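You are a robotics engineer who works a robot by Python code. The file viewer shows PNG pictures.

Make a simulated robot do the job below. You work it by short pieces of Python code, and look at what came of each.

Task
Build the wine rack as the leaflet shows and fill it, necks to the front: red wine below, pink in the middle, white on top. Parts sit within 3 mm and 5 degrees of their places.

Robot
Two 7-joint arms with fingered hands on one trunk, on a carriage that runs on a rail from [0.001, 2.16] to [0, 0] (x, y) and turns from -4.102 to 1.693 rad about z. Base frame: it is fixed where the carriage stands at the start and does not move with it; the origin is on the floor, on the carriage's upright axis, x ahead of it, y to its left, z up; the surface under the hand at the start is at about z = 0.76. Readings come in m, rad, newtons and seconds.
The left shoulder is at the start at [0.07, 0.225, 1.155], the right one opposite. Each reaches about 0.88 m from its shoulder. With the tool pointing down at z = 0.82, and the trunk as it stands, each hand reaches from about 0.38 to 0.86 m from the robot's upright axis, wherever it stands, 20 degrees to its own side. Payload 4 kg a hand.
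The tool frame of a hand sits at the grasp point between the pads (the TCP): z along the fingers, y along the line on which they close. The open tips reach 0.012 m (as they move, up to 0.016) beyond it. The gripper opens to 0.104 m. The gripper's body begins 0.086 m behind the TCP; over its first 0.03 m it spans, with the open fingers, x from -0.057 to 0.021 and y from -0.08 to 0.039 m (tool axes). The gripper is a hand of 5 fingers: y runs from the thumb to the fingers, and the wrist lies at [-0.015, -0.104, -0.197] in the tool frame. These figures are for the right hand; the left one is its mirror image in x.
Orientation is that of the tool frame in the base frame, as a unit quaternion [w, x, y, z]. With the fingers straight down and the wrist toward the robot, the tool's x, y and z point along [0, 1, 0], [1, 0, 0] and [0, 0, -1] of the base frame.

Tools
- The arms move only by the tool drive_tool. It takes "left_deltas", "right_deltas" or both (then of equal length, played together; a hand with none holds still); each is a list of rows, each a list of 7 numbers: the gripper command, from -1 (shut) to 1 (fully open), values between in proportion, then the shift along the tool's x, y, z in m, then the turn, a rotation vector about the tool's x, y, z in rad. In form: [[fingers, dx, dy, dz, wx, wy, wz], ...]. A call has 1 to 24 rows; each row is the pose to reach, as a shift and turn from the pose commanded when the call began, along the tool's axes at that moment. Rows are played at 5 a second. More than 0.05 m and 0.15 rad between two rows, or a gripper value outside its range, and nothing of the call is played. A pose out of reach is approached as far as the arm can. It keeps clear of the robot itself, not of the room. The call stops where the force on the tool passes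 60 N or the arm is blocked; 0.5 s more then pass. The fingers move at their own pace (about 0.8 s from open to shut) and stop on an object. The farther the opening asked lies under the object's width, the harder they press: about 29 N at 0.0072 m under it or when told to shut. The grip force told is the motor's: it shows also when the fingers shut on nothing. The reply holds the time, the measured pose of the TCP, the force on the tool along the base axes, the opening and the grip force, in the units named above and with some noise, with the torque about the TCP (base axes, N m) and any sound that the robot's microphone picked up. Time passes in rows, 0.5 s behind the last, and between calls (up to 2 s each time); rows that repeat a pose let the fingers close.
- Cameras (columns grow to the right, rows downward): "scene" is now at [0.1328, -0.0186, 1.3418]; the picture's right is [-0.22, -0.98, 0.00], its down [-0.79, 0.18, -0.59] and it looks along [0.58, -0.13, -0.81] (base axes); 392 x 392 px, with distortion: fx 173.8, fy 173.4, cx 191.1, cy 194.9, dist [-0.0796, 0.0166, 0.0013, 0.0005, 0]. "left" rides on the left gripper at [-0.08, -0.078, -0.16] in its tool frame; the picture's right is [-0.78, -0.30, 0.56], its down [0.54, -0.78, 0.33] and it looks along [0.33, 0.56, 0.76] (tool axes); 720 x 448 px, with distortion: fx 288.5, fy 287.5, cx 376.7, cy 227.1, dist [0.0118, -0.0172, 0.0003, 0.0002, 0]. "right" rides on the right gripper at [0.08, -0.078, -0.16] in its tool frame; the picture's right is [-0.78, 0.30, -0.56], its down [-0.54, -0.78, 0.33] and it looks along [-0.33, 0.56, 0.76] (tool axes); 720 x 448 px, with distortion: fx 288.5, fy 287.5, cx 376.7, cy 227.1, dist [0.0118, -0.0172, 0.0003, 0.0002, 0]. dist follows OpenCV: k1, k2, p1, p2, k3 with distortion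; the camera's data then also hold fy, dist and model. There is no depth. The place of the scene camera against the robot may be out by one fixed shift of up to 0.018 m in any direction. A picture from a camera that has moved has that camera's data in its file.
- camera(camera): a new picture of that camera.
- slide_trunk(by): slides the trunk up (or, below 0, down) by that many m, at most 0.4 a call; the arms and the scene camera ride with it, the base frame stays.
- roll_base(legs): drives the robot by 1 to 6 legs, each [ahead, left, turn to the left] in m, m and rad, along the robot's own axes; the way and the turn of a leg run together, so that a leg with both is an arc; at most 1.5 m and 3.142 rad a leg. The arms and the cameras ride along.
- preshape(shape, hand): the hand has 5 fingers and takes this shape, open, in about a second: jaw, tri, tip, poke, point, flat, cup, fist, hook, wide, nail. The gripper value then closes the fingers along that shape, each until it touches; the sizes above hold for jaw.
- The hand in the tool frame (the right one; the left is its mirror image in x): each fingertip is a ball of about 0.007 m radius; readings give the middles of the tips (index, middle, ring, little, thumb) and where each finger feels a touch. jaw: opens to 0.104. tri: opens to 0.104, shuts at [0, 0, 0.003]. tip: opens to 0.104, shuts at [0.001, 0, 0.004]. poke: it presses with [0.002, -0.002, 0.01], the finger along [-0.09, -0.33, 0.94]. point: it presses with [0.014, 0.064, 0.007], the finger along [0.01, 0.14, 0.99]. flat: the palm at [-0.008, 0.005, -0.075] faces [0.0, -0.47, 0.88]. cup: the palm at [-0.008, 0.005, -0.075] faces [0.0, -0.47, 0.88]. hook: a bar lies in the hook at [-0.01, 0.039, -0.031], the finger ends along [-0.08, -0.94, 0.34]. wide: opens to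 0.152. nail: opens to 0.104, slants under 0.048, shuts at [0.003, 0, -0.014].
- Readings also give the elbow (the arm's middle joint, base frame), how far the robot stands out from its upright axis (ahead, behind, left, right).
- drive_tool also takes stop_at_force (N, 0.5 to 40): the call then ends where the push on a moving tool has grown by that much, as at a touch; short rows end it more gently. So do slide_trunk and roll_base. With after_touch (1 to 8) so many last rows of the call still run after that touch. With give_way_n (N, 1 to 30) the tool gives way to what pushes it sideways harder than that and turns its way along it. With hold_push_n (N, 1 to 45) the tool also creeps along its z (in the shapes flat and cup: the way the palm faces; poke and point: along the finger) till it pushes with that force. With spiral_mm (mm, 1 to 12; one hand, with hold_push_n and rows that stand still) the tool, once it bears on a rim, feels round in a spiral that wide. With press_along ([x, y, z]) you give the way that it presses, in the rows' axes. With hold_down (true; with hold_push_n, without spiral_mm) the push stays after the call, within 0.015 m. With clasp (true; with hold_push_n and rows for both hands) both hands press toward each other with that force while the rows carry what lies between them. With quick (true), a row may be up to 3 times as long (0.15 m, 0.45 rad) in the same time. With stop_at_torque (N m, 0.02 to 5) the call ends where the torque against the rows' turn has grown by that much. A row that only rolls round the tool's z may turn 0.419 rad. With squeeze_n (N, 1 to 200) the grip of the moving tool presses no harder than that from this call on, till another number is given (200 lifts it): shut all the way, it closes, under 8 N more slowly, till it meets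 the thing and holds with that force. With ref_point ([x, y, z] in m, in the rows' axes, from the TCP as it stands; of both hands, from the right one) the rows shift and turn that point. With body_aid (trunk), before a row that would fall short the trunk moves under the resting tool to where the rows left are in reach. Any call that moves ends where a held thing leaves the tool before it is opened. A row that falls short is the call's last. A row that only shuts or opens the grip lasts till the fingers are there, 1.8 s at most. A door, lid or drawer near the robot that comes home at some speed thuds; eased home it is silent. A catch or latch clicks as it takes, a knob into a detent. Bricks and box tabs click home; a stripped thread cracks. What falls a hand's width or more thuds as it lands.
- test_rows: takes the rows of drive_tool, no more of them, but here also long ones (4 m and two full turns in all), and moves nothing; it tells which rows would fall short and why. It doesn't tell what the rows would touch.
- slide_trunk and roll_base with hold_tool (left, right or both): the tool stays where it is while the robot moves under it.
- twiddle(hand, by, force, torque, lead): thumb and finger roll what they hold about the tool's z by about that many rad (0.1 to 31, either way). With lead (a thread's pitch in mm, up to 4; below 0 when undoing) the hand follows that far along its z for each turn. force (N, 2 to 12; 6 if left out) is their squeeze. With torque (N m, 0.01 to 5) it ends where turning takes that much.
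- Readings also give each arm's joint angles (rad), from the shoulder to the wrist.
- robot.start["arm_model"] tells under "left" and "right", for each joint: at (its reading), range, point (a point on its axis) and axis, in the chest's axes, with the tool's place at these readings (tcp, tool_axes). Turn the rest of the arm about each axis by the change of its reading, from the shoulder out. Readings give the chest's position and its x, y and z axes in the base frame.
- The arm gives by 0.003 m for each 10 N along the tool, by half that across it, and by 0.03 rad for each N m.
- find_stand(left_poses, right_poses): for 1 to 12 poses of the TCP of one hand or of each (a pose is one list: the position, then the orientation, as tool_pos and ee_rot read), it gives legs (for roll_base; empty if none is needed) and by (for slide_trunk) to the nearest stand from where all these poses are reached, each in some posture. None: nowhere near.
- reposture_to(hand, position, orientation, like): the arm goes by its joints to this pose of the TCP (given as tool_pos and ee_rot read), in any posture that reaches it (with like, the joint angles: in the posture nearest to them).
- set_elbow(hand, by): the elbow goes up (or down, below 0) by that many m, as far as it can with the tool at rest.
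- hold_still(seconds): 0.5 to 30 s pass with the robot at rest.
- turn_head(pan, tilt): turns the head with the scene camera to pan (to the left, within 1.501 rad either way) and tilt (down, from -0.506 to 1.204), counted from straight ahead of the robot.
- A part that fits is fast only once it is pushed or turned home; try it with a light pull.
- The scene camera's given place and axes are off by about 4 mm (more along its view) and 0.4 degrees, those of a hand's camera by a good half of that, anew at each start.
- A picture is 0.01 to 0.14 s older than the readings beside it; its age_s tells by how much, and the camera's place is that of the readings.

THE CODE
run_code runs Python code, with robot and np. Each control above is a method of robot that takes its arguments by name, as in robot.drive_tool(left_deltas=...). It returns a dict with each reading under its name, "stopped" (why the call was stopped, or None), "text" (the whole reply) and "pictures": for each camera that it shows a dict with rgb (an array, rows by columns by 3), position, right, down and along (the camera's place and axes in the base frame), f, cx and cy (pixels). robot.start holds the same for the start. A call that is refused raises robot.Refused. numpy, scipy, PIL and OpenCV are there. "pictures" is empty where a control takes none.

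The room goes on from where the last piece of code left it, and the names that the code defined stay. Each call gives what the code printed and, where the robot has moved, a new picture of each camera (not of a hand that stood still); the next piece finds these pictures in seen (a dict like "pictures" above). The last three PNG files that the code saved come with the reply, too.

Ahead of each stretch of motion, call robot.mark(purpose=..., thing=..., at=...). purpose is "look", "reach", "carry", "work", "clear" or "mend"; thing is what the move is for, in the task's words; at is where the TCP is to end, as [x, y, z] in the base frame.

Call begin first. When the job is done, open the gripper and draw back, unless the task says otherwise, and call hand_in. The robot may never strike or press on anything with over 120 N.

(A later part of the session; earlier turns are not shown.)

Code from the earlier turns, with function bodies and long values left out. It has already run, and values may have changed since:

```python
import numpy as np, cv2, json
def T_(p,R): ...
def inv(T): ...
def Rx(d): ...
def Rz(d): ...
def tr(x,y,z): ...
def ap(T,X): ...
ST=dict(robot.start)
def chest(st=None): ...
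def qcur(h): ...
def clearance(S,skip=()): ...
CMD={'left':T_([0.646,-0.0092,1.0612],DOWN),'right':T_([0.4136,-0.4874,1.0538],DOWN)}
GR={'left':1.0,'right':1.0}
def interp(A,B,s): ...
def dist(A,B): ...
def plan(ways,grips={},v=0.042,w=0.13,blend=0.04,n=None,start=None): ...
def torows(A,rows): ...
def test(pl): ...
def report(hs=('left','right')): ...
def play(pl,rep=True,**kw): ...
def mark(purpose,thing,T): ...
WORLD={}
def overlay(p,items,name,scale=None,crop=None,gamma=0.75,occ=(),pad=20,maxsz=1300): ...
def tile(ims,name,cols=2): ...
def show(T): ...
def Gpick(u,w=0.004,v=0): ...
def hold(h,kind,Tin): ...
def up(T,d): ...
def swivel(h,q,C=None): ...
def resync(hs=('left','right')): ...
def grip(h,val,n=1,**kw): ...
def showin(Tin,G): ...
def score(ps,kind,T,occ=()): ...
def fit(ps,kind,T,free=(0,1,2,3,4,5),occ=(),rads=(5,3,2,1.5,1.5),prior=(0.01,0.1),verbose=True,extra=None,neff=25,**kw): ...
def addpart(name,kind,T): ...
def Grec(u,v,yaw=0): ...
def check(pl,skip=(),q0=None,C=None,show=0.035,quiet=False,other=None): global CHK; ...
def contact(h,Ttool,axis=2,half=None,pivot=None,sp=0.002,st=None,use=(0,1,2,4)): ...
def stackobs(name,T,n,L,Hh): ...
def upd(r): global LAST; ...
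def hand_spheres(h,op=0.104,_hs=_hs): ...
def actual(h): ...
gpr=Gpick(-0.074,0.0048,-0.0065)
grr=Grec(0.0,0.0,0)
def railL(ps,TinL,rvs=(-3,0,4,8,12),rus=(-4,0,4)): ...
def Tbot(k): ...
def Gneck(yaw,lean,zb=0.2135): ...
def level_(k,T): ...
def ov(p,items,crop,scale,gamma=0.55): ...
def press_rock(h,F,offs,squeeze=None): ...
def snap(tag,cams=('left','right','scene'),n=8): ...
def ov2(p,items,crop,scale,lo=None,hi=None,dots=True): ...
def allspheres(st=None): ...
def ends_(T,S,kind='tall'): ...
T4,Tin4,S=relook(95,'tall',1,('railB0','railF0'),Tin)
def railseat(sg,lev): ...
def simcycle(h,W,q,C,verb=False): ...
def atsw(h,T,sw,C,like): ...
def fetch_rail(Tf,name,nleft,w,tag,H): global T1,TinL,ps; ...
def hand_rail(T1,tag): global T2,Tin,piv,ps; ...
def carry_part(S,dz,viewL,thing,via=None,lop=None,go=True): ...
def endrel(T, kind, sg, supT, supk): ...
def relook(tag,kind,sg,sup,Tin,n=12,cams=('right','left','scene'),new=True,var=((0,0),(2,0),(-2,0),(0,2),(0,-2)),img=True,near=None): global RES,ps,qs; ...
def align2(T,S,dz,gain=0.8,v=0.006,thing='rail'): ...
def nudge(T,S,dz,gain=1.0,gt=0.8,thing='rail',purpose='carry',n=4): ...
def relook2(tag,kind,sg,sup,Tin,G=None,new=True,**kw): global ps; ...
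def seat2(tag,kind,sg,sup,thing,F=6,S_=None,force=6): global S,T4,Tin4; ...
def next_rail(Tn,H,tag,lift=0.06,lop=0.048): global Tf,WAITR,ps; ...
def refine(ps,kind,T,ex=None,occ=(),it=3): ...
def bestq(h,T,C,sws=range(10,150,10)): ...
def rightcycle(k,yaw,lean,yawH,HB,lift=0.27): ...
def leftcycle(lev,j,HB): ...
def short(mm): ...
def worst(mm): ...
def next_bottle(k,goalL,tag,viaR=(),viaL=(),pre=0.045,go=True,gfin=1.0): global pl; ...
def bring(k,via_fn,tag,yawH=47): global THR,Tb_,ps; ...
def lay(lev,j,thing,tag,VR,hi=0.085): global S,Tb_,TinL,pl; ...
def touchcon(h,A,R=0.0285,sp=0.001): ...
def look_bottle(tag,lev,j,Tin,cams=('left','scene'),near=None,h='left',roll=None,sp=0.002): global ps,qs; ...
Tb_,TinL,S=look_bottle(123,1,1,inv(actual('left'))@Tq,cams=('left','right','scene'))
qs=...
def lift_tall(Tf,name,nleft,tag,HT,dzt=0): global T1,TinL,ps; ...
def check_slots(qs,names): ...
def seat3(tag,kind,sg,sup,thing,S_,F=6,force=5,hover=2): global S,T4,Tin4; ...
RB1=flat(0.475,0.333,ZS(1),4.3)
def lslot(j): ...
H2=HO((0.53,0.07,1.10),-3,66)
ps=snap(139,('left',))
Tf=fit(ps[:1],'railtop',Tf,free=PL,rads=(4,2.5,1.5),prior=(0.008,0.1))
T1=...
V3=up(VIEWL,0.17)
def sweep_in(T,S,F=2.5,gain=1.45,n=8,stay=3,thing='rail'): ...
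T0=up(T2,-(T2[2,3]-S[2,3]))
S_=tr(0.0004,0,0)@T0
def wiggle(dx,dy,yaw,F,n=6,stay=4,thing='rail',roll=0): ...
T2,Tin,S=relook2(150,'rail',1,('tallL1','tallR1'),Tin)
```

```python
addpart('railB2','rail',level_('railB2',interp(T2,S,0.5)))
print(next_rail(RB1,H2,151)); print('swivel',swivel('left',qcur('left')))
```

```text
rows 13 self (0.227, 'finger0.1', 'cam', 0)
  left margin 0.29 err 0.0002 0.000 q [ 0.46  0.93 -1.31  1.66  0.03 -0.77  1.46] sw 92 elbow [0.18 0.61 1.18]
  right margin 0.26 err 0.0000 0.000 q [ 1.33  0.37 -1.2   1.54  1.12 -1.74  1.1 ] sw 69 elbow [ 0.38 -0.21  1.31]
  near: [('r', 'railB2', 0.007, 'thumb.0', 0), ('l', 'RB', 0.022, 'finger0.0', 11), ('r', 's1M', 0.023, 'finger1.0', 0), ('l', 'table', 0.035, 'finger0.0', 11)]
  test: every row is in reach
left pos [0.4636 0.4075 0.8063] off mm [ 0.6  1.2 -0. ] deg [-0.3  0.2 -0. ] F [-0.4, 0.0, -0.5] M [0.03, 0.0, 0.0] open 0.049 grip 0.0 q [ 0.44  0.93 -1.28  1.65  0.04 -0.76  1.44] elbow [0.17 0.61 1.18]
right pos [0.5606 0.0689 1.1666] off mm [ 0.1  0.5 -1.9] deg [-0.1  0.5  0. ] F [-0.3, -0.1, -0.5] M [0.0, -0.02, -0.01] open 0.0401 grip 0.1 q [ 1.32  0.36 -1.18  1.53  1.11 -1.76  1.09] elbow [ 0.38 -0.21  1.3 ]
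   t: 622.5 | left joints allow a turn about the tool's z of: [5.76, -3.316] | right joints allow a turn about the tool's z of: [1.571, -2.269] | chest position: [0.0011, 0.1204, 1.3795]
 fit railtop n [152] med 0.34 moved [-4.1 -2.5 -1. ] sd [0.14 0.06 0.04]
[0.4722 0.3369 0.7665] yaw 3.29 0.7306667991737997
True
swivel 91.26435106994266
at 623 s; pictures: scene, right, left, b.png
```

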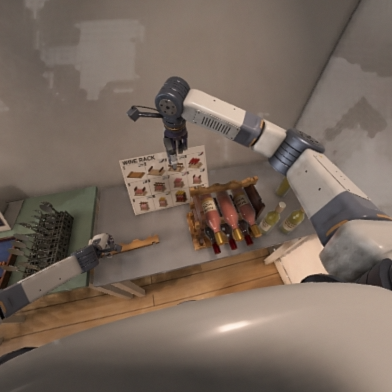

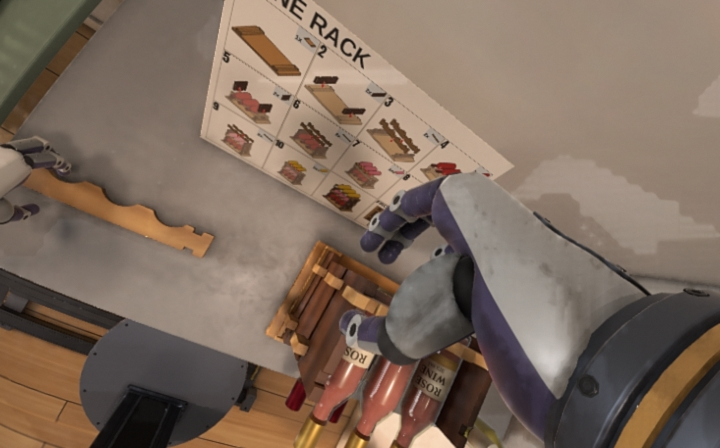

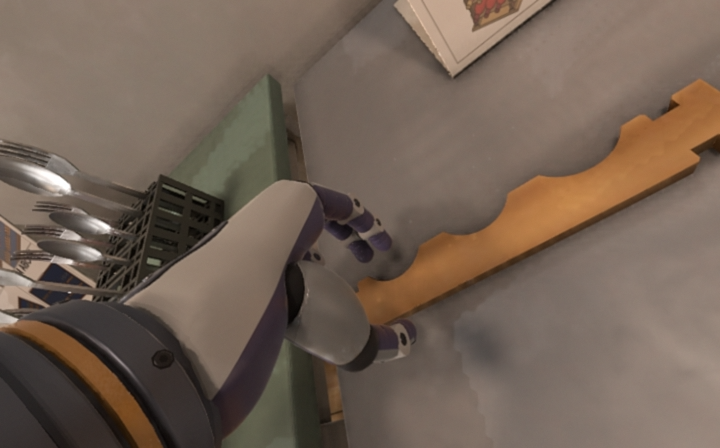

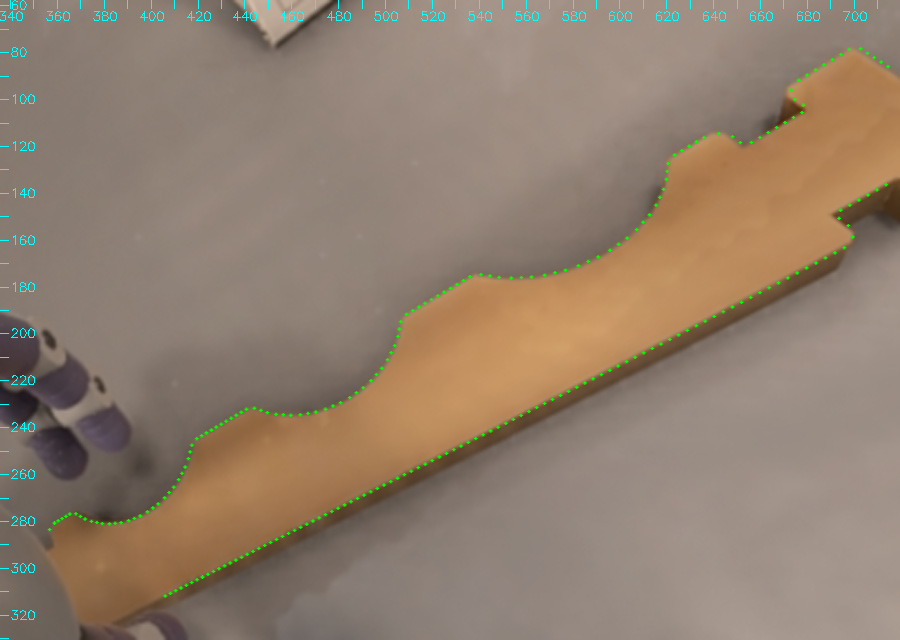

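```python
def fetch_rail2(Tf,name,w,tag,H,lift):
    global TinL,T1,ps
    G=Gpick(-0.074,w,-0.0065); Tg=Tf@G; resync(('left',))
    pl=plan({'left':[up(Tg,0.016),Tg]},v=0.011,blend=0.005); mark('reach','rail',Tg)
    if not play(pl,rep=False,stop_at_force=5): return False
    A=actual('left'); o=(inv(Tg)@A)[:3,3]; print('off',(o*1e3).round(1),ST['left_touch'])
    if abs(o[2])>0.0035: print('height off'); return False
    CMD['left']=A; grip('left',-1,n=2,squeeze_n=20); print(ST['left_fingertips']); tc=ST['left_touch'] or [None]*5
    if not(ST['left_grip_force']>11 and all(tc[i] is not None for i in(0,1,4))): print('grip unsure'); return False
    TinL=inv(actual('left'))@Tf; showin(TinL,gpr); hold('left','rail',TinL); stackobs(name,Tf,0,0.145,0.021); resync(('left',))
    A=CMD['left']; HL=H@inv(TinL)
    pl=plan({'left':[up(A,0.08),T_(A[:3,3]+[0.03,-0.05,lift],interp(A,HL,0.45)[:3,:3]),HL]},v=0.035,w=0.12,blend=0.05); pl['left']=[(up(A,0.002),-1)]+[(T,gr) for T,gr in pl['left'] if dist(T,A)[0]>0.004]; check(pl,skip=(name,'table'),show=0.05)
    near=min([v[0] for kk,v in CHK['worst'].items()]+[1])
    if not(test(pl) and CHK['self_'][0]>0.012 and near>0.015): return False
    mark('carry','rail',HL)
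    if not play(pl): return False
    ps=snap(tag); T1=railL(ps,TinL); A=ps[0]['tool']['left']; c_=contact('left',A,axis=1,half=0.0138)
    T1=refine(ps[:2],'rail',T1,lambda T:c_(T@tr(0,-0.0065,0))); tile([overlay(p,[('rail',T1)],None,maxsz=750) for p in ps[:2]],'a.png'); return True
print(fetch_rail2(Tf,'RB',0.0060,152,H2,0.29))
```

```text
off [-0.2  2.2  1.1] [None, None, None, None, [-0.0047, -0.0365, 0.0122]]
left pos [0.4642 0.412  0.7708] off mm [ 0.5  1.7 -0.6] deg [ 0.1  0.1 -0.1] F [-1.2, -0.1, 0.5] M [-0.02, 0.03, 0.04] open 0.0229 grip 20.0 q [ 0.42  0.87 -1.3   1.53 -0.04 -0.68  1.48] elbow [0.18 0.59 1.17]
   t: 626.1 | left_mean force: [-0.14, -0.18, 0.78] | left_touch: [[-0.0103, 0.0118, 0.0028], [0.0102, 0.013, 0.0041], -, -, [-0.0008, -0.0164, 0.003]] | right_mean force: [0.04, -0.08, 0.03] | left joints allow a turn about the tool's z of: [5.76, -2.967] | chest position: [0.0002, 0.1211, 1.379]
[[-0.0086, 0.0144, 0.003], [0.0082, 0.0166, 0.0031], [0.0247, -0.0075, -0.0587], [0.0355, -0.008, -0.0654], [0.0003, -0.0209, 0.0031]]
in hand: part moved (u,v,w) mm [ 0.3 -2.   0.1] deg [-0.4 -0.2 -0. ]
rows 18 self (0.045, 'held', 'finger1.0', 17)
  left margin 0.23 err 0.0002 0.000 q [ 0.47  0.46 -1.34  1.9  -1.26 -1.29  1.65] sw 49 elbow [0.22 0.48 1.1 ]
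  near: [('l', 'desk', 0.016, 'held', 1), ('l', 'railB2', 0.035, 'held', 14)]
  test: every row is in reach
left pos [0.5274 0.1436 1.099 ] off mm [-0.2 -0.9  1.2] deg [-0.1 -0.1 -0.3] F [0.0, -0.1, -1.2] M [0.04, 0.02, 0.0] open 0.0195 grip 20.4 q [ 0.47  0.46 -1.34  1.9  -1.25 -1.29  1.65] elbow [0.22 0.48 1.1 ]
   t: 630.3 | left_touch: [[-0.0098, 0.0105, 0.0039], [0.0105, 0.0135, 0.0054], -, -, [0.0008, -0.0177, 0.0031]] | left joints allow a turn about the tool's z of: [3.491, -1.571] | chest position: [0.0003, 0.1214, 1.3792]
scores [np.float64(0.55), np.float64(0.55), np.float64(0.55), np.float64(0.54), np.float64(0.54), np.float64(0.54)]
 fit rail n [167, 179] med 0.18 moved [-0.  0.  0.  0. -0.  0.] sd [0.11 0.06 0.08 0.2  0.05 0.05]
in hand: part moved (u,v,w) mm [-1.4 -2.4 -4. ] deg [-1.3  3.7 -0.2]
refined score 0.55
True
at 630 s; pictures: scene, left, a.png
```

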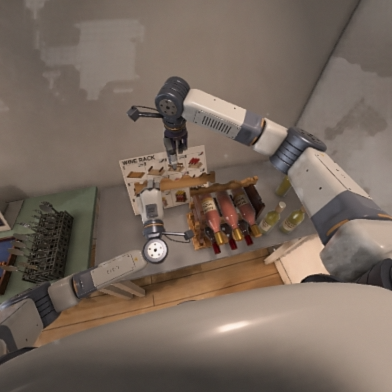

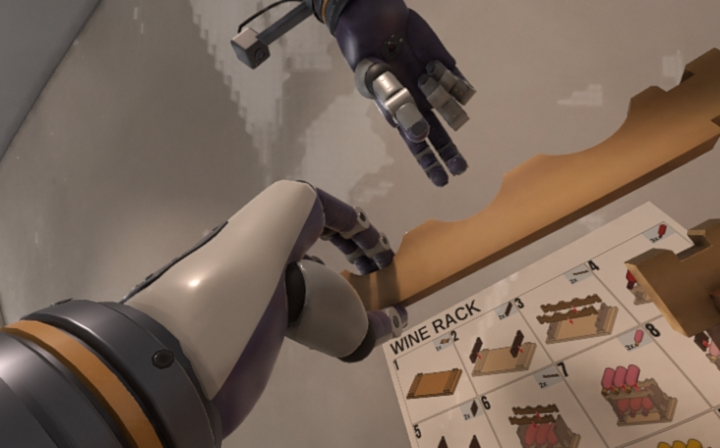

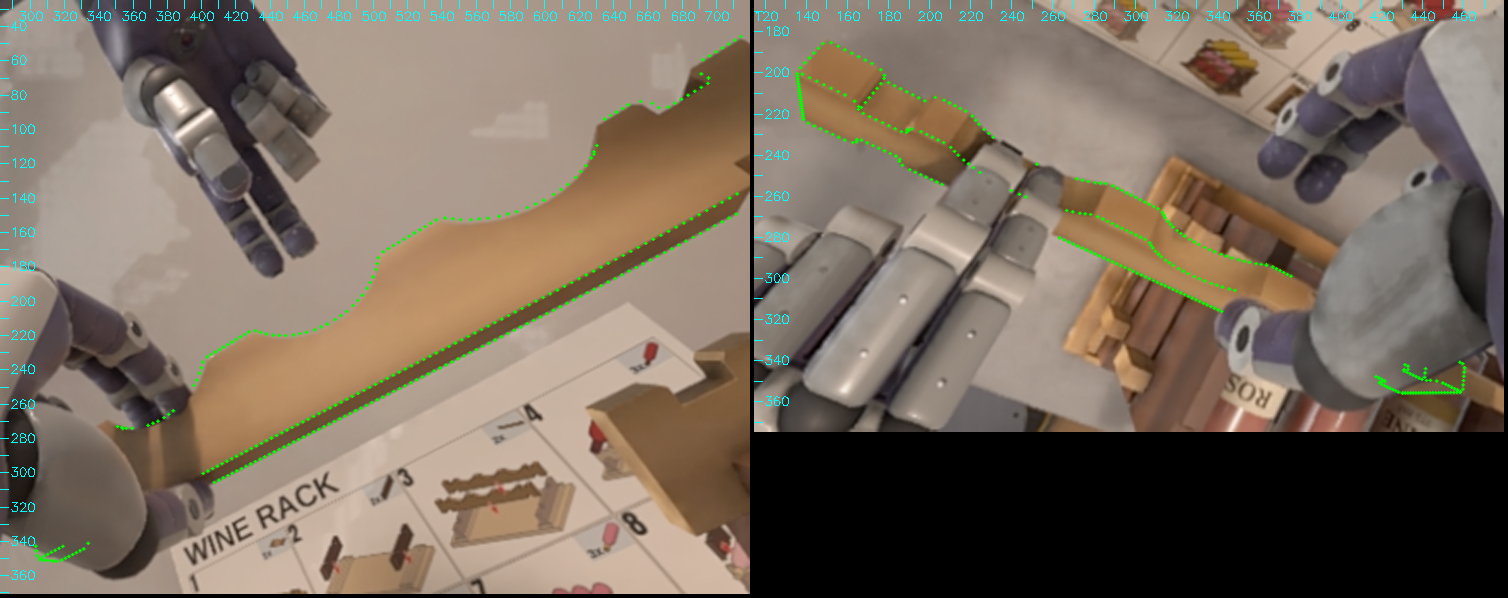

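```python
grr0=grr.copy(); grr=Grec(0,-0.003,0)
ok=hand_rail(T1,153); grr=grr0; print(ok)
if ok:
    tile([overlay(p,[('rail',T2)],None,maxsz=750) for p in ps[:2]],'b.png')
    sc=score(ps[:2],'rail',T2,list(WORLD.values())); print(sc)
    S=railseat(-1,2); A=actual('right'); Tt=up(S,0.025)@inv(Tin)
    via=[T_(0.5*(A[:3,3]+Tt[:3,3])+[0.02,-0.02,0.03],interp(A,Tt,0.5)[:3,:3])]
    if sc>0.5 and carry_part(S,0.025,V3,'rail',via=via):
        T2,Tin,S=relook2(154,'rail',-1,('tallL1','tallR1'),Tin)
```

```text
rows 6 self (0.009, 'held', 'finger2.1', 5)
  right margin 0.27 err 0.0001 0.000 q [ 1.19  0.42 -1.25  1.63  1.06 -1.63  1.1 ] sw 70 elbow [ 0.37 -0.23  1.27]
  near: []
  test: every row is in reach
taker off [0.3 1.7 2.4]
right pos [0.5319 0.0697 1.0927] off mm [ 0.  -0.3 -1.8] deg [-0.1  0.3 -0.2] F [-0.1, 0.4, 0.0] M [0.03, -0.02, 0.02] open 0.0089 grip 14.1 q [ 1.19  0.41 -1.24  1.62  1.05 -1.63  1.09] elbow [ 0.37 -0.23  1.27]
   t: 633.7 | left_mean force: [0.03, 0.0, -0.9] | left_touch: [[-0.01, 0.0113, 0.0039], [0.0112, 0.0126, 0.0044], -, -, [0.0015, -0.0171, 0.0025]] | right_mean force: [0.03, -0.28, 0.05] | right_touch: [[0.0078, 0.0054, 0.0044], [-0.0085, 0.0049, 0.0052], -, -, [-0.0002, -0.0089, 0.0033]] | right joints allow a turn about the tool's z of: [1.92, -2.269] | chest position: [0.0004, 0.1211, 1.3792]
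left pos [0.481  0.1583 1.119 ] off mm [-1.8  0.2 -0. ] deg [-0.   0.  -0.1] F [0.1, 0.9, 1.2] M [0.01, -0.02, -0.01] open 0.0501 grip 0.1 q [ 0.42  0.53 -1.37  2.07 -1.28 -1.35  1.57] elbow [0.2 0.5 1.1]
   t: 636.1 | right_touch: [[0.0078, 0.0058, 0.0038], [-0.0076, 0.0051, 0.0036], -, -, [-0.0004, -0.0094, 0.0036]] | left joints allow a turn about the tool's z of: [4.014, -1.745] | chest position: [0.0003, 0.1211, 1.3794]
scores [np.float64(0.68), np.float64(0.68), np.float64(0.68), np.float64(0.68), np.float64(0.68), np.float64(0.68)]
 fit rail n [192, 217] med 0.22 moved [-0.  0.  0. -0. -0.  0.] sd [0.09 0.06 0.06 0.19 0.04 0.04]
in hand: part moved (u,v,w) mm [0.4 3.1 0.6] deg [-1.3 -1.5  0.6]
[-0.0049 -0.0096  0.0005]
True
0.67702705344525
rows 11 self (0.028, 'finger0.0', 'held', 2)
  right margin 0.18 err 0.0000 0.000 q [ 0.8   1.22 -1.28  2.32  0.45 -1.14  1.26] sw 89 elbow [ 0.17 -0.42  1.29]
  left margin 0.22 err 0.0000 0.000 q [ 0.93  1.21 -1.54  2.22 -0.47 -0.18  1.56] sw 96 elbow [0.19 0.66 1.3 ]
  near: [('r', 'tallL1', 0.008, 'held', 9), ('r', 'tallR1', 0.008, 'held', 9)]
  test: every row is in reach
right pos [ 0.4352 -0.128   1.0402] off mm [-1.  -0.8  2.1] deg [-0.2 -0.4 -0.2] F [-0.3, -0.5, 0.0] M [0.01, 0.01, 0.02] open 0.0064 grip 14.3 q [ 0.78  1.22 -1.26  2.33  0.44 -1.15  1.26] elbow [ 0.16 -0.42  1.29]
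left pos [0.4497 0.233  1.0912] off mm [-0.3  3.   1.2] deg [0.1 0.3 0.1] F [-0.2, -0.3, 0.6] M [-0.01, 0.0, -0.01] open 0.0494 grip 0.1 q [ 0.92  1.22 -1.52  2.22 -0.43 -0.17  1.52] elbow [0.19 0.66 1.3 ]
   t: 638.8 | right_touch: [[0.0086, 0.0057, 0.0039], [-0.0105, 0.0052, 0.0038], -, -, [-0.0008, -0.0091, 0.0033]] | left joints allow a turn about the tool's z of: [4.712, -2.443] | right joints allow a turn about the tool's z of: [1.745, -4.189] | chest position: [-0.0001, 0.121, 1.3787]
pre [0.67, 0.67, 0.67, 0.67, 0.67]
 in hand [ 0.5 -0.2  1.1] [ 0.9 -1.4  1.3]
[0.67 0.67 0.76] [[1.5, -3.8, 22.4], [-5.1, -2.8, 28.2]] [-1.5 -1.1 -1.6]
[0.67 0.67 0.76] [[1.5, -3.8, 22.4], [-5.1, -2.8, 28.2]] [-1.5 -1.1 -1.6]
best ('tallL1', 'tallR1') [[1.5, -3.8, 22.4], [-5.1, -2.8, 28.2]]
part - seat: mm [-2.  -3.  25.3] deg [-1.46 -1.08 -1.58]
 moved in hand [-0.1 -0.3 -0.2] [-0.1  0.  -0. ]
at 639 s; pictures: scene, right, left, b.png, a.png
```

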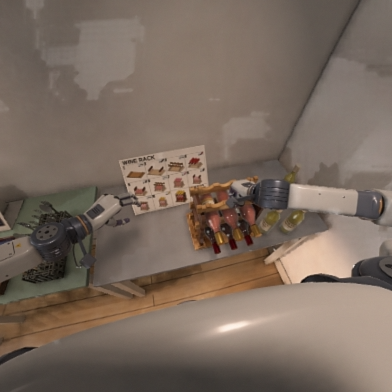

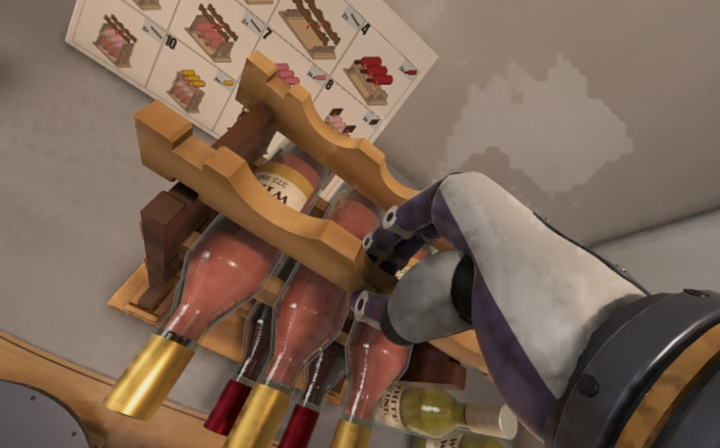

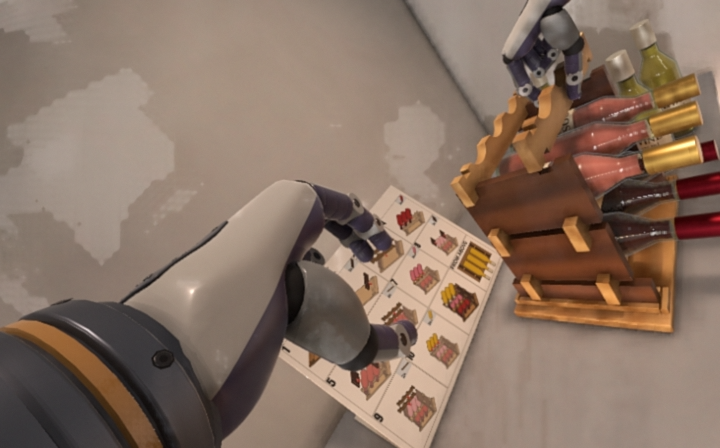

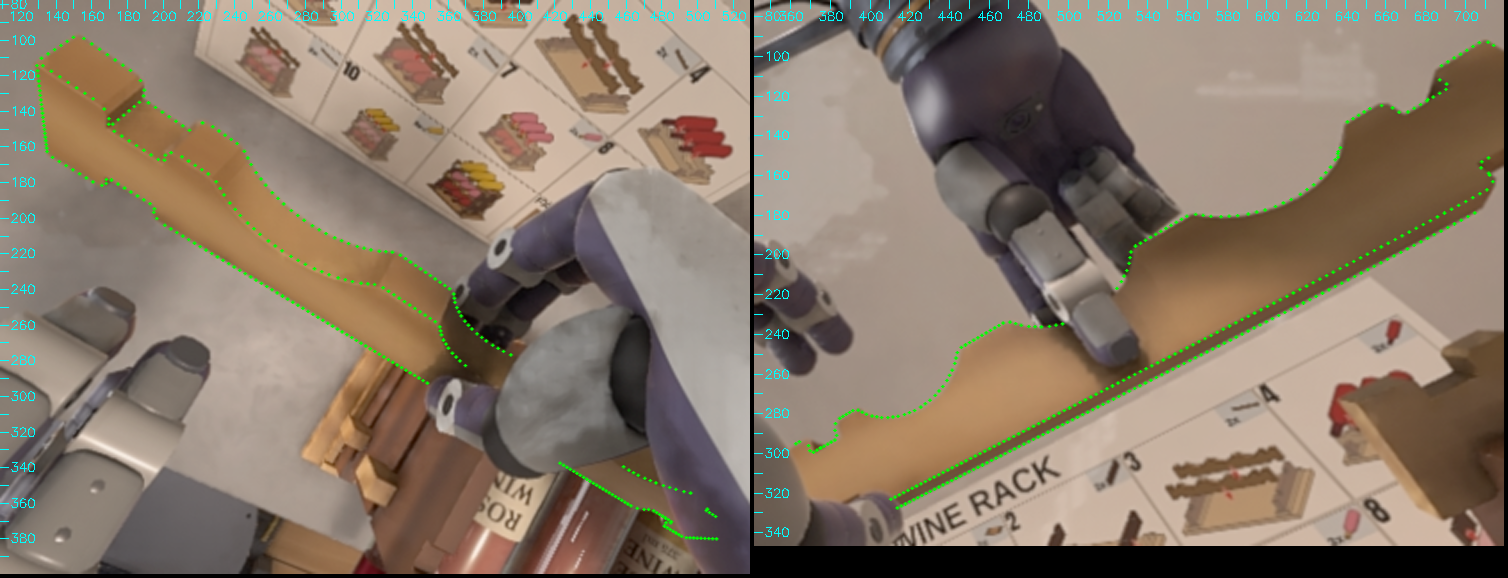

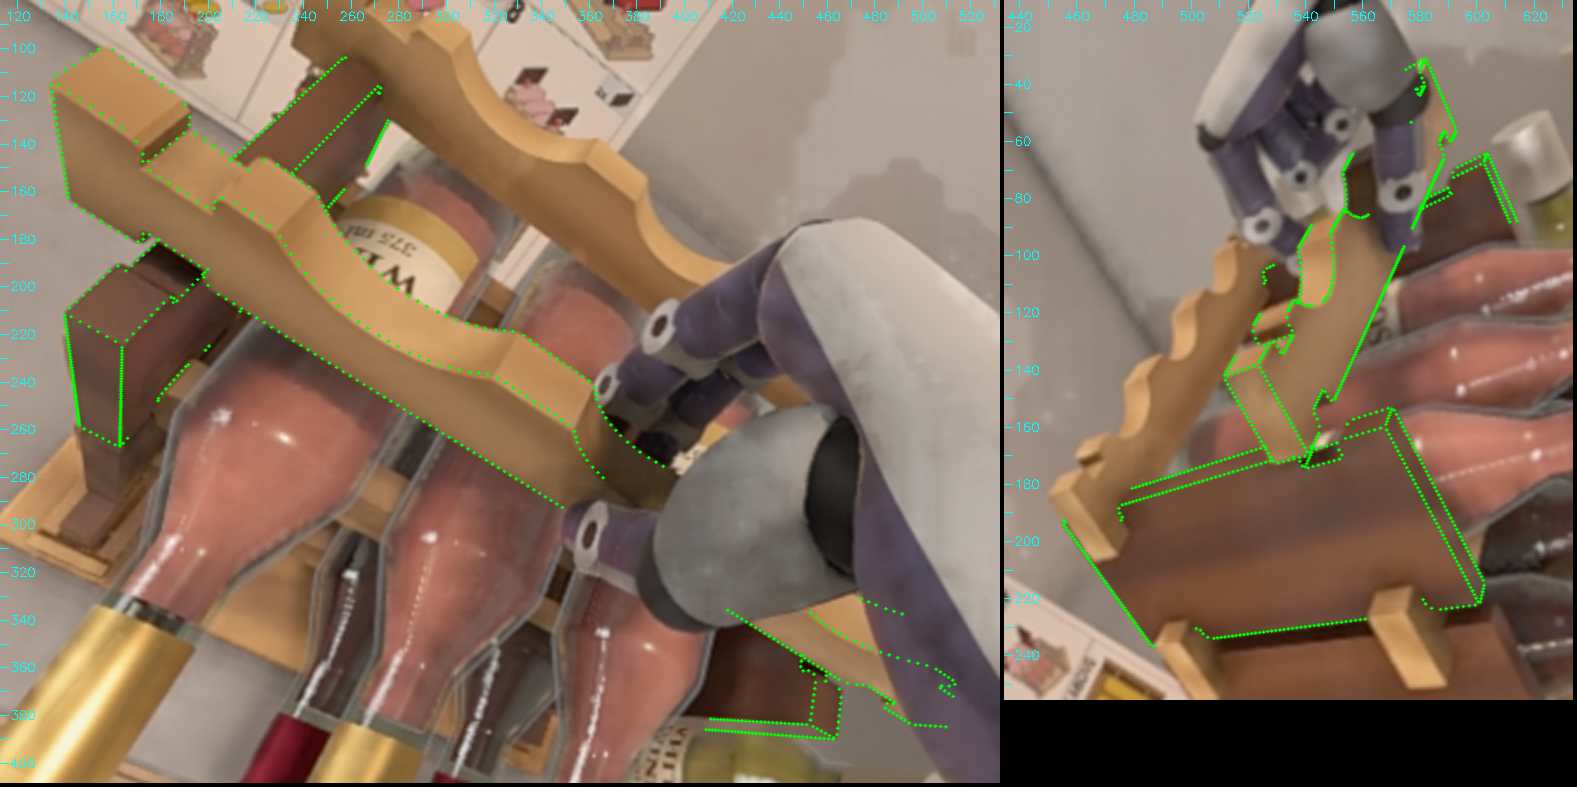

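```python
nudge(T2,S,0.019,gt=0.8,n=5)
T2,Tin,S=relook2(155,'rail',-1,('tallL1','tallR1'),Tin)
```

```text
right pos [ 0.4388 -0.1271  1.0343] off mm [ 2.  -1.6  1.3] deg [-0.3 -0.1  0.5] F [0.2, 0.0, 0.6] M [0.04, 0.02, -0.01] open 0.0064 grip 13.9 q [ 0.78  1.22 -1.26  2.29  0.48 -1.09  1.22] elbow [ 0.16 -0.42  1.29]
   t: 640.2 | right_touch: [[0.0086, 0.0065, 0.004], [-0.0106, 0.0058, 0.0036], -, -, [-0.0007, -0.009, 0.0034]] | right joints allow a turn about the tool's z of: [1.745, -4.014] | chest position: [0.0004, 0.1211, 1.3787]
pre [0.66, 0.66, 0.66, 0.66, 0.66]
 in hand [0.1 0.2 0.1] [ 0.1  0.6 -0.1]
[0.67 0.68 0.75] [[0.2, -2.0, 19.7], [4.1, -1.8, 19.8]] [-0.2 -0.2  0.9]
[0.67 0.68 0.75] [[0.2, -2.0, 19.7], [4.1, -1.8, 19.8]] [-0.2 -0.2  0.9]
best ('tallL1', 'tallR1') [[0.2, -2.0, 19.7], [4.1, -1.8, 19.8]]
part - seat: mm [ 2.1 -1.9 19.7] deg [-0.16 -0.2   0.93]
 moved in hand [-0.1 -0.1 -0.1] [ 0. -0. -0.]
at 640 s; pictures: scene, right, a.png
```

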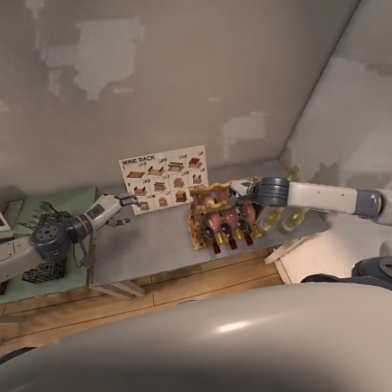

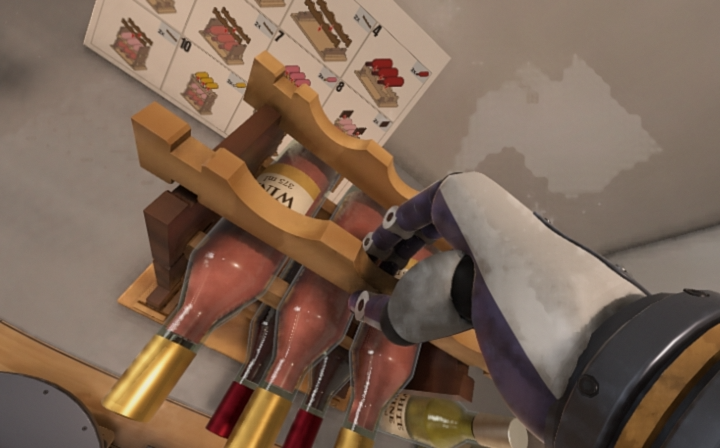

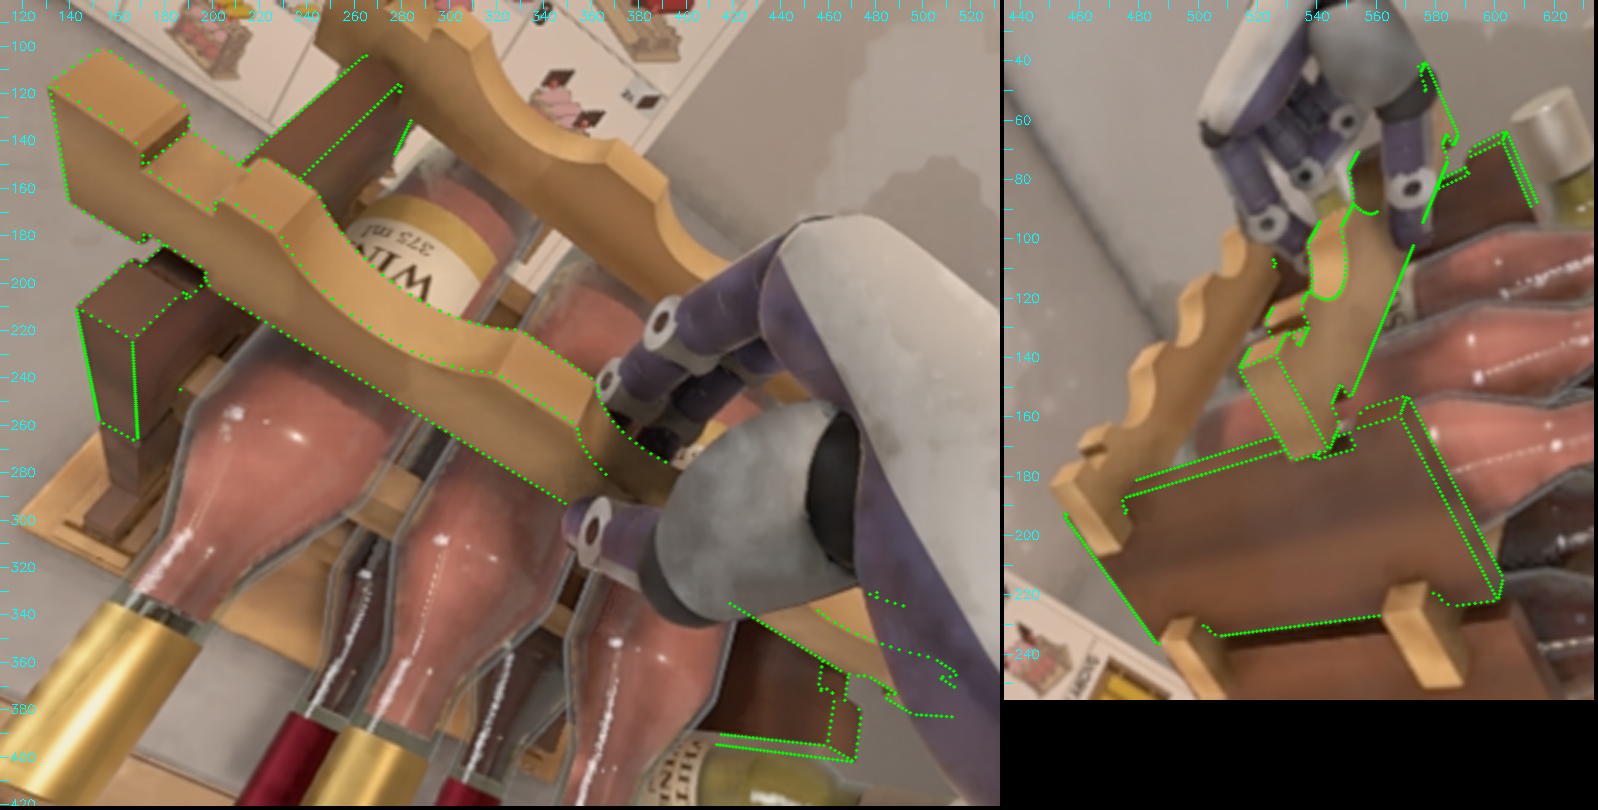

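```python
nudge(T2,S,0.0175,gain=0.85,gt=0.75,n=4)
T2,Tin,S=relook2(156,'rail',-1,('tallL1','tallR1'),Tin)
E=endrel(T2,'rail',-1,[RES['tallL1'],RES['tallR1']],'tall')
if np.abs(E[:,:2]).max()<1.6:
    T0=up(T2,-(T2[2,3]-S[2,3])); seat3(157,'rail',-1,('tallL1','tallR1'),'rail',interp(T0,S,0.85),hover=1,force=5)
```

```text
right pos [ 0.4394 -0.1259  1.0333] off mm [ 2.  -0.5  2.1] deg [0.1 0.3 0.4] F [-0.1, -0.2, 0.3] M [0.02, 0.01, -0.01] open 0.0064 grip 13.9 q [ 0.78  1.22 -1.26  2.29  0.49 -1.1   1.22] elbow [ 0.17 -0.42  1.29]
   t: 641.2 | right_touch: [[0.0077, 0.0066, 0.0047], [-0.01, 0.0041, 0.005], -, -, [-0.0008, -0.0095, 0.0026]] | right joints allow a turn about the tool's z of: [1.745, -4.014] | chest position: [0.0003, 0.121, 1.3787]
pre [0.63, 0.63, 0.63, 0.63, 0.63]
 in hand [-0.5 -0.2  0.5] [-0.1 -0.   0. ]
[0.64 0.66 0.79] [[0.5, -0.8, 18.3], [2.1, -0.1, 18.1]] [-0.1  0.4  0.4]
[0.64 0.66 0.79] [[0.5, -0.8, 18.3], [2.1, -0.1, 18.1]] [-0.   0.4  0.4]
best ('tallL1', 'tallR1') [[0.5, -0.8, 18.3], [2.1, -0.1, 18.1]]
part - seat: mm [ 1.4 -0.4 18.2] deg [-0.05  0.43  0.4 ]
 moved in hand [-0.1  0.  -0. ] [-0. -0.  0.]
at 641 s; pictures: scene, a.png
```

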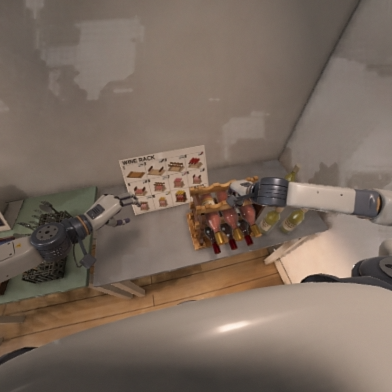

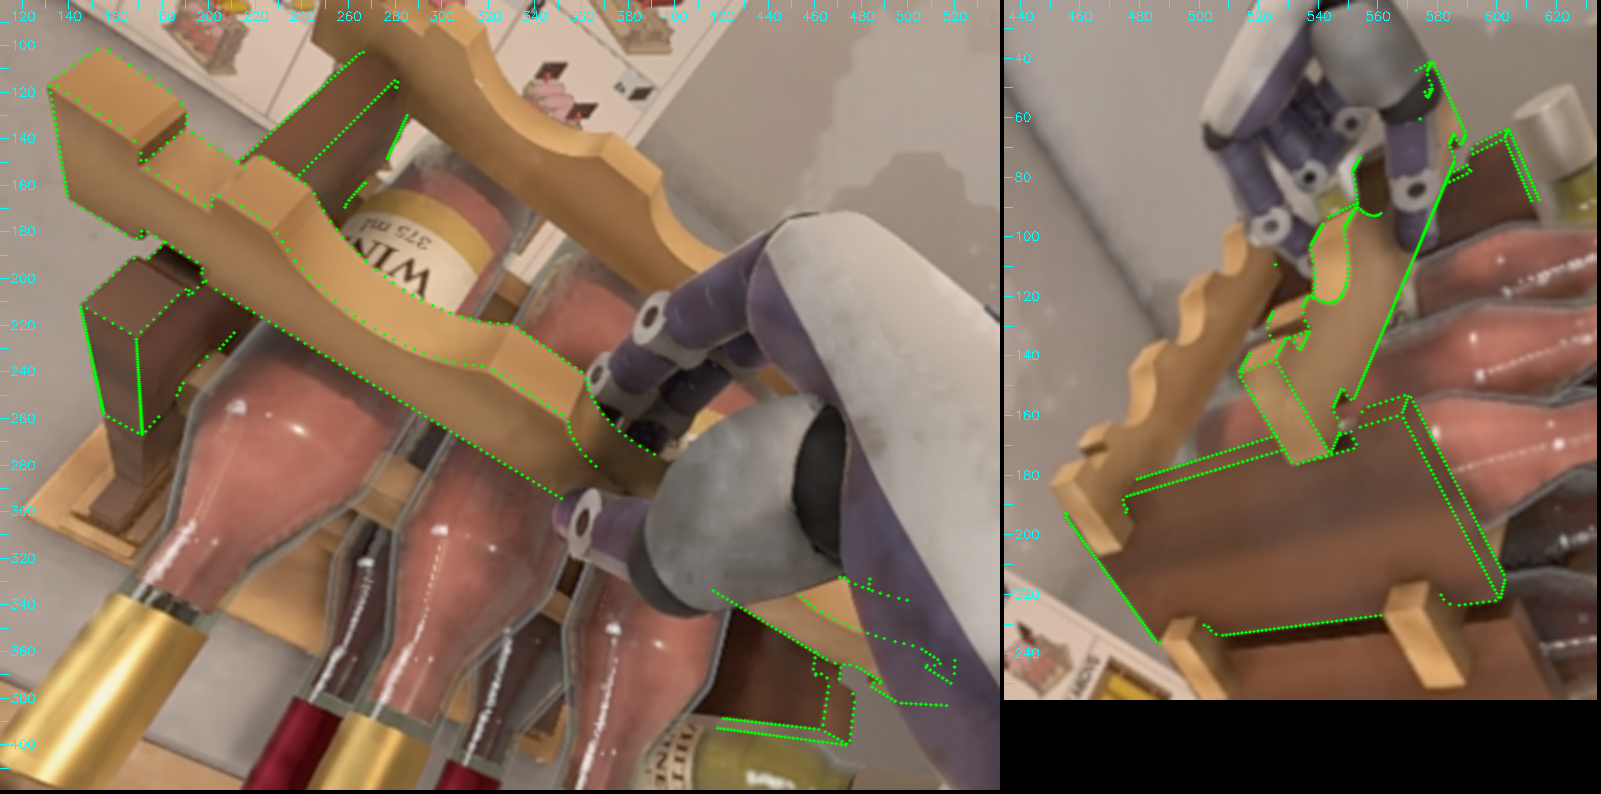

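```python
seat3(157,'rail',-1,('tallL1','tallR1'),'rail',tr(-0.0001,0,0)@S,hover=1,force=5)
```

```text
right pos [ 0.436  -0.1262  1.0143] off mm [-1.5 -1.   0.2] deg [-0.  0. -0.] F [0.1, -0.1, 1.1] M [-0.01, 0.05, -0.01] open 0.0065 grip 14.2 q [ 0.78  1.21 -1.32  2.27  0.42 -1.06  1.28] elbow [ 0.17 -0.42  1.28]
   t: 644.4 | right_touch: [[0.0082, 0.0056, 0.0037], [-0.0103, 0.0052, 0.0038], -, -, [-0.0028, -0.0086, 0.0033]] | right joints allow a turn about the tool's z of: [1.745, -4.014] | chest position: [0.0013, 0.1204, 1.3771] | stopped in row 12 (right hand): the force on the tool changed by as much as was asked; the commanded pose now lies on the row's line, as far along as the tool got
part - seat: mm [ 0.2 -0.8 -0. ] deg [ 0.25 -0.13 -0.07]
stopped: None | moved mm [ 0.  -0.1 -0.4]
right pos [ 0.436  -0.1263  1.0139] off mm [-1.5 -1.   0.2] deg [-0.1  0.  -0. ] F [-0.7, 0.5, 5.2] M [-0.02, 0.04, -0.03] open 0.0066 grip 14.0 q [ 0.78  1.21 -1.32  2.27  0.41 -1.06  1.28] elbow [ 0.17 -0.42  1.28]
   t: 645.8 | left_mean force: [0.18, 0.11, 0.1] | right_mean force: [-0.14, -0.32, 5.19] | right_touch: [[0.0075, 0.0059, 0.0043], [-0.0103, 0.0052, 0.0037], -, -, [-0.0018, -0.0089, 0.003]] | right joints allow a turn about the tool's z of: [1.745, -4.014] | chest position: [0.0011, 0.1207, 1.3771]
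pre [0.65, 0.65, 0.65, 0.65, 0.65]
 in hand [ 0.6  2.6 -0.9] [-0.6  0.1  0.7]
[0.68 0.67 0.74] [[-0.6, -0.5, 0.4], [-1.2, 0.7, 1.6]] [-0.4  1.  -0.1]
[0.68 0.67 0.74] [[-0.6, -0.5, 0.4], [-1.2, 0.7, 1.6]] [-0.4  1.  -0.1]
best ('tallL1', 'tallR1') [[-0.6, -0.5, 0.4], [-1.2, 0.7, 1.6]]
part - seat: mm [-0.7  0.2  1. ] deg [-0.42  0.99 -0.15]
 moved in hand [-0.5 -1.2 -0.7] [-0.6  0.  -0. ]
at 646 s; pictures: scene, right, a.png
```

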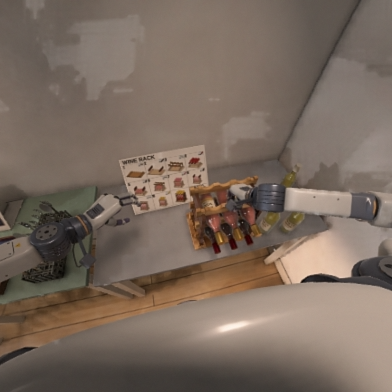

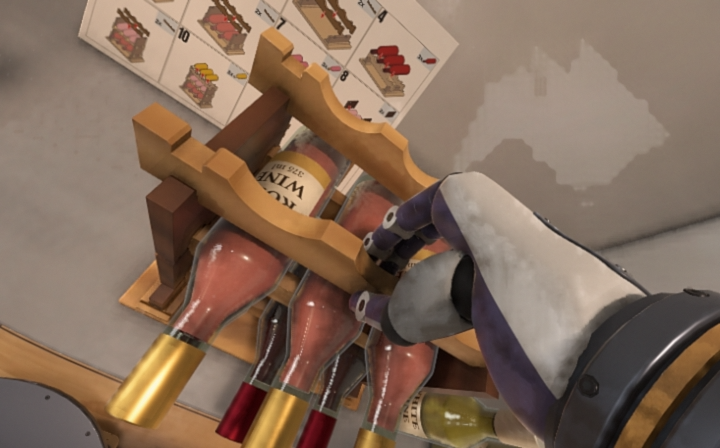

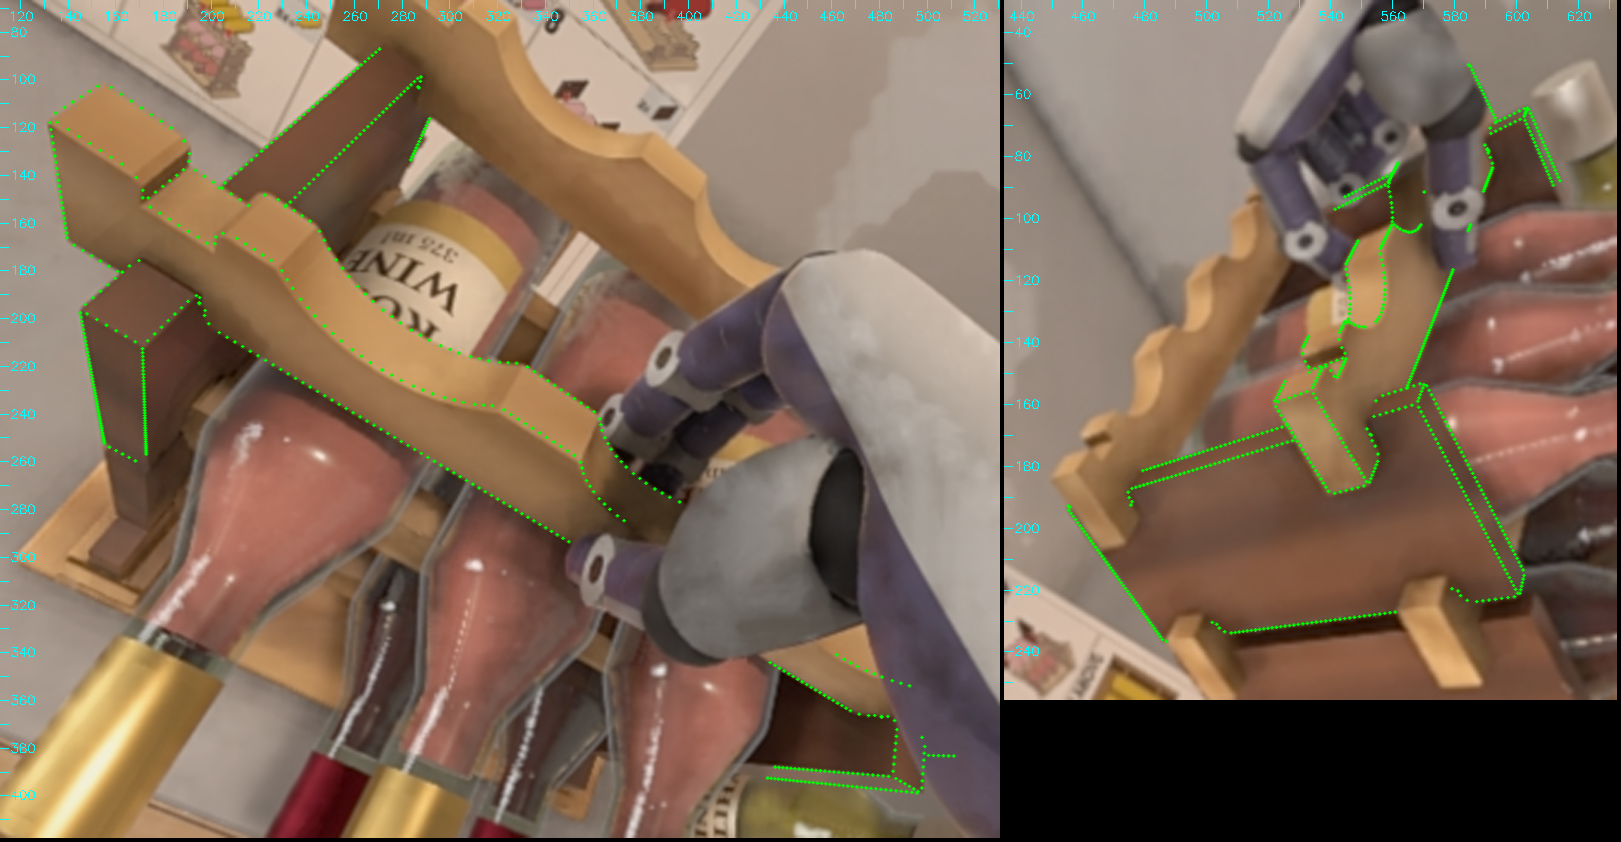

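```python
addpart('railF2','rail',level_('railF2',interp(T4,S,0.6)))
for k in('w1','w2','w3'): print(k,Tbot(k)[:3,3].round(4))
try:
    for k in('w1','w2'):
        T=fit([qs[1]],'cap',Tbot(k),free=(0,1),rads=(6,4,2.5,1.5),prior=(0.004,0.1),occ=list(WORLD.values())); print(k,show(T),score([qs[1]],'cap',T,list(WORLD.values())))
except Exception as e: print(e)
def gclear(k,yaw,lean,gone,op=0.056):
    T=Tbot(k)@Gneck(yaw,lean); hs=hand_spheres('right',op); X=np.c_[ap(T,hs[:,:3]),hs[:,3]]; c=clearance(X,skip=tuple(gone)+(k,'table')); kk=min(c,key=lambda n:c[n][0]); return c[kk][0],kk
C=chest()
for k,gone in(('w1',()),('w2',('w1',)),('w3',('w1','w2'))):
    print(k)
    for lean in(20,30,40):
        row=[]
        for yaw in(-10,10,30,45,60,75,90):
            T=Tbot(k)@Gneck(yaw,lean); cl,kk=gclear(k,yaw,lean,gone); m,sw,q=bestq('right',T,C)
            row.append('%d: %.3f %s m%.2f/%d'%(yaw,cl,kk,m,sw))
        print('  ',lean,' | '.join(row))
```

```text
w1 [ 0.4083 -0.3385  0.76  ]
w2 [ 0.3821 -0.4525  0.76  ]
w3 [ 0.5985 -0.545   0.76  ]
 fit cap n [99] med 0.35 moved [ 4.3 -2. ] sd [0.15 0.56]
w1 [ 0.4126 -0.3404  0.76  ] yaw 90.00 0.5575188913544675
 fit cap n [59] med 0.62 moved [-4.6 -3.4] sd [0.19 0.83]
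w2 [ 0.3775 -0.4559  0.76  ] yaw 90.00 0.2910860888267705
w1
   20 -10: 0.023 railF2 m0.41/10 | 10: 0.017 railF2 m0.43/10 | 30: 0.012 railF2 m0.50/10 | 45: 0.011 railF2 m0.59/30 | 60: 0.015 railF2 m0.69/50 | 75: 0.017 railF2 m0.80/120 | 90: 0.022 railF2 m0.92/110
   30 -10: 0.007 railF2 m0.40/10 | 10: 0.004 railF2 m0.38/10 | 30: 0.005 railF2 m0.43/10 | 45: 0.008 railF2 m0.51/20 | 60: 0.014 railF2 m0.61/30 | 75: 0.020 railF2 m0.73/130 | 90: 0.026 railF2 m0.75/70
   40 -10: -0.009 railF2 m0.42/10 | 10: -0.006 railF2 m0.37/10 | 30: 0.002 railF2 m0.39/20 | 45: 0.008 railF2 m0.46/20 | 60: 0.014 railF2 m0.56/20 | 75: 0.021 railF2 m0.69/40 | 90: 0.029 railF2 m0.83/130
w2
   20 -10: 0.106 railF2 m0.59/20 | 10: 0.132 railF2 m0.65/20 | 30: 0.129 railF2 m0.77/40 | 45: 0.128 railF2 m0.86/130 | 60: 0.121 wally m0.90/130 | 75: 0.098 wally m0.94/130 | 90: 0.080 wally m0.92/120
   30 -10: 0.087 railF2 m0.55/20 | 10: 0.120 railF2 m0.58/20 | 30: 0.122 railF2 m0.67/20 | 45: 0.124 railF2 m0.78/40 | 60: 0.127 railF2 m0.85/140 | 75: 0.106 wally m0.88/140 | 90: 0.080 wally m0.70/80
   40 -10: 0.067 tallR1 m0.53/20 | 10: 0.108 railF2 m0.53/20 | 30: 0.115 railF2 m0.61/30 | 45: 0.121 railF2 m0.72/30 | 60: 0.127 railF2 m0.85/140 | 75: 0.114 wally m0.90/140 | 90: 0.080 wally m0.67/140
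w3
   20 -10: 0.105 wally m0.89/10 | 10: 0.112 wally m0.81/10 | 30: 0.087 wally m0.57/10 | 45: 0.056 wally m-1.00/0 | 60: 0.029 wally m-1.00/0 | 75: 0.005 wally m-1.00/0 | 90: -0.013 wally m-1.00/0
   30 -10: 0.090 railB2 m0.97/30 | 10: 0.122 wally m0.97/20 | 30: 0.115 wally m0.83/10 | 45: 0.080 wally m0.60/10 | 60: 0.045 wally m-1.00/0 | 75: 0.014 wally m-1.00/0 | 90: -0.013 wally m-1.00/0
   40 -10: 0.068 railB2 m1.00/40 | 10: 0.104 railB2 m1.07/40 | 30: 0.116 wally m0.98/20 | 45: 0.101 wally m0.81/10 | 60: 0.060 wally m0.46/10 | 75: 0.021 wally m-1.00/0 | 90: -0.013 wally m-1.00/0
at 646 s; pictures: none, as the robot has not moved
```

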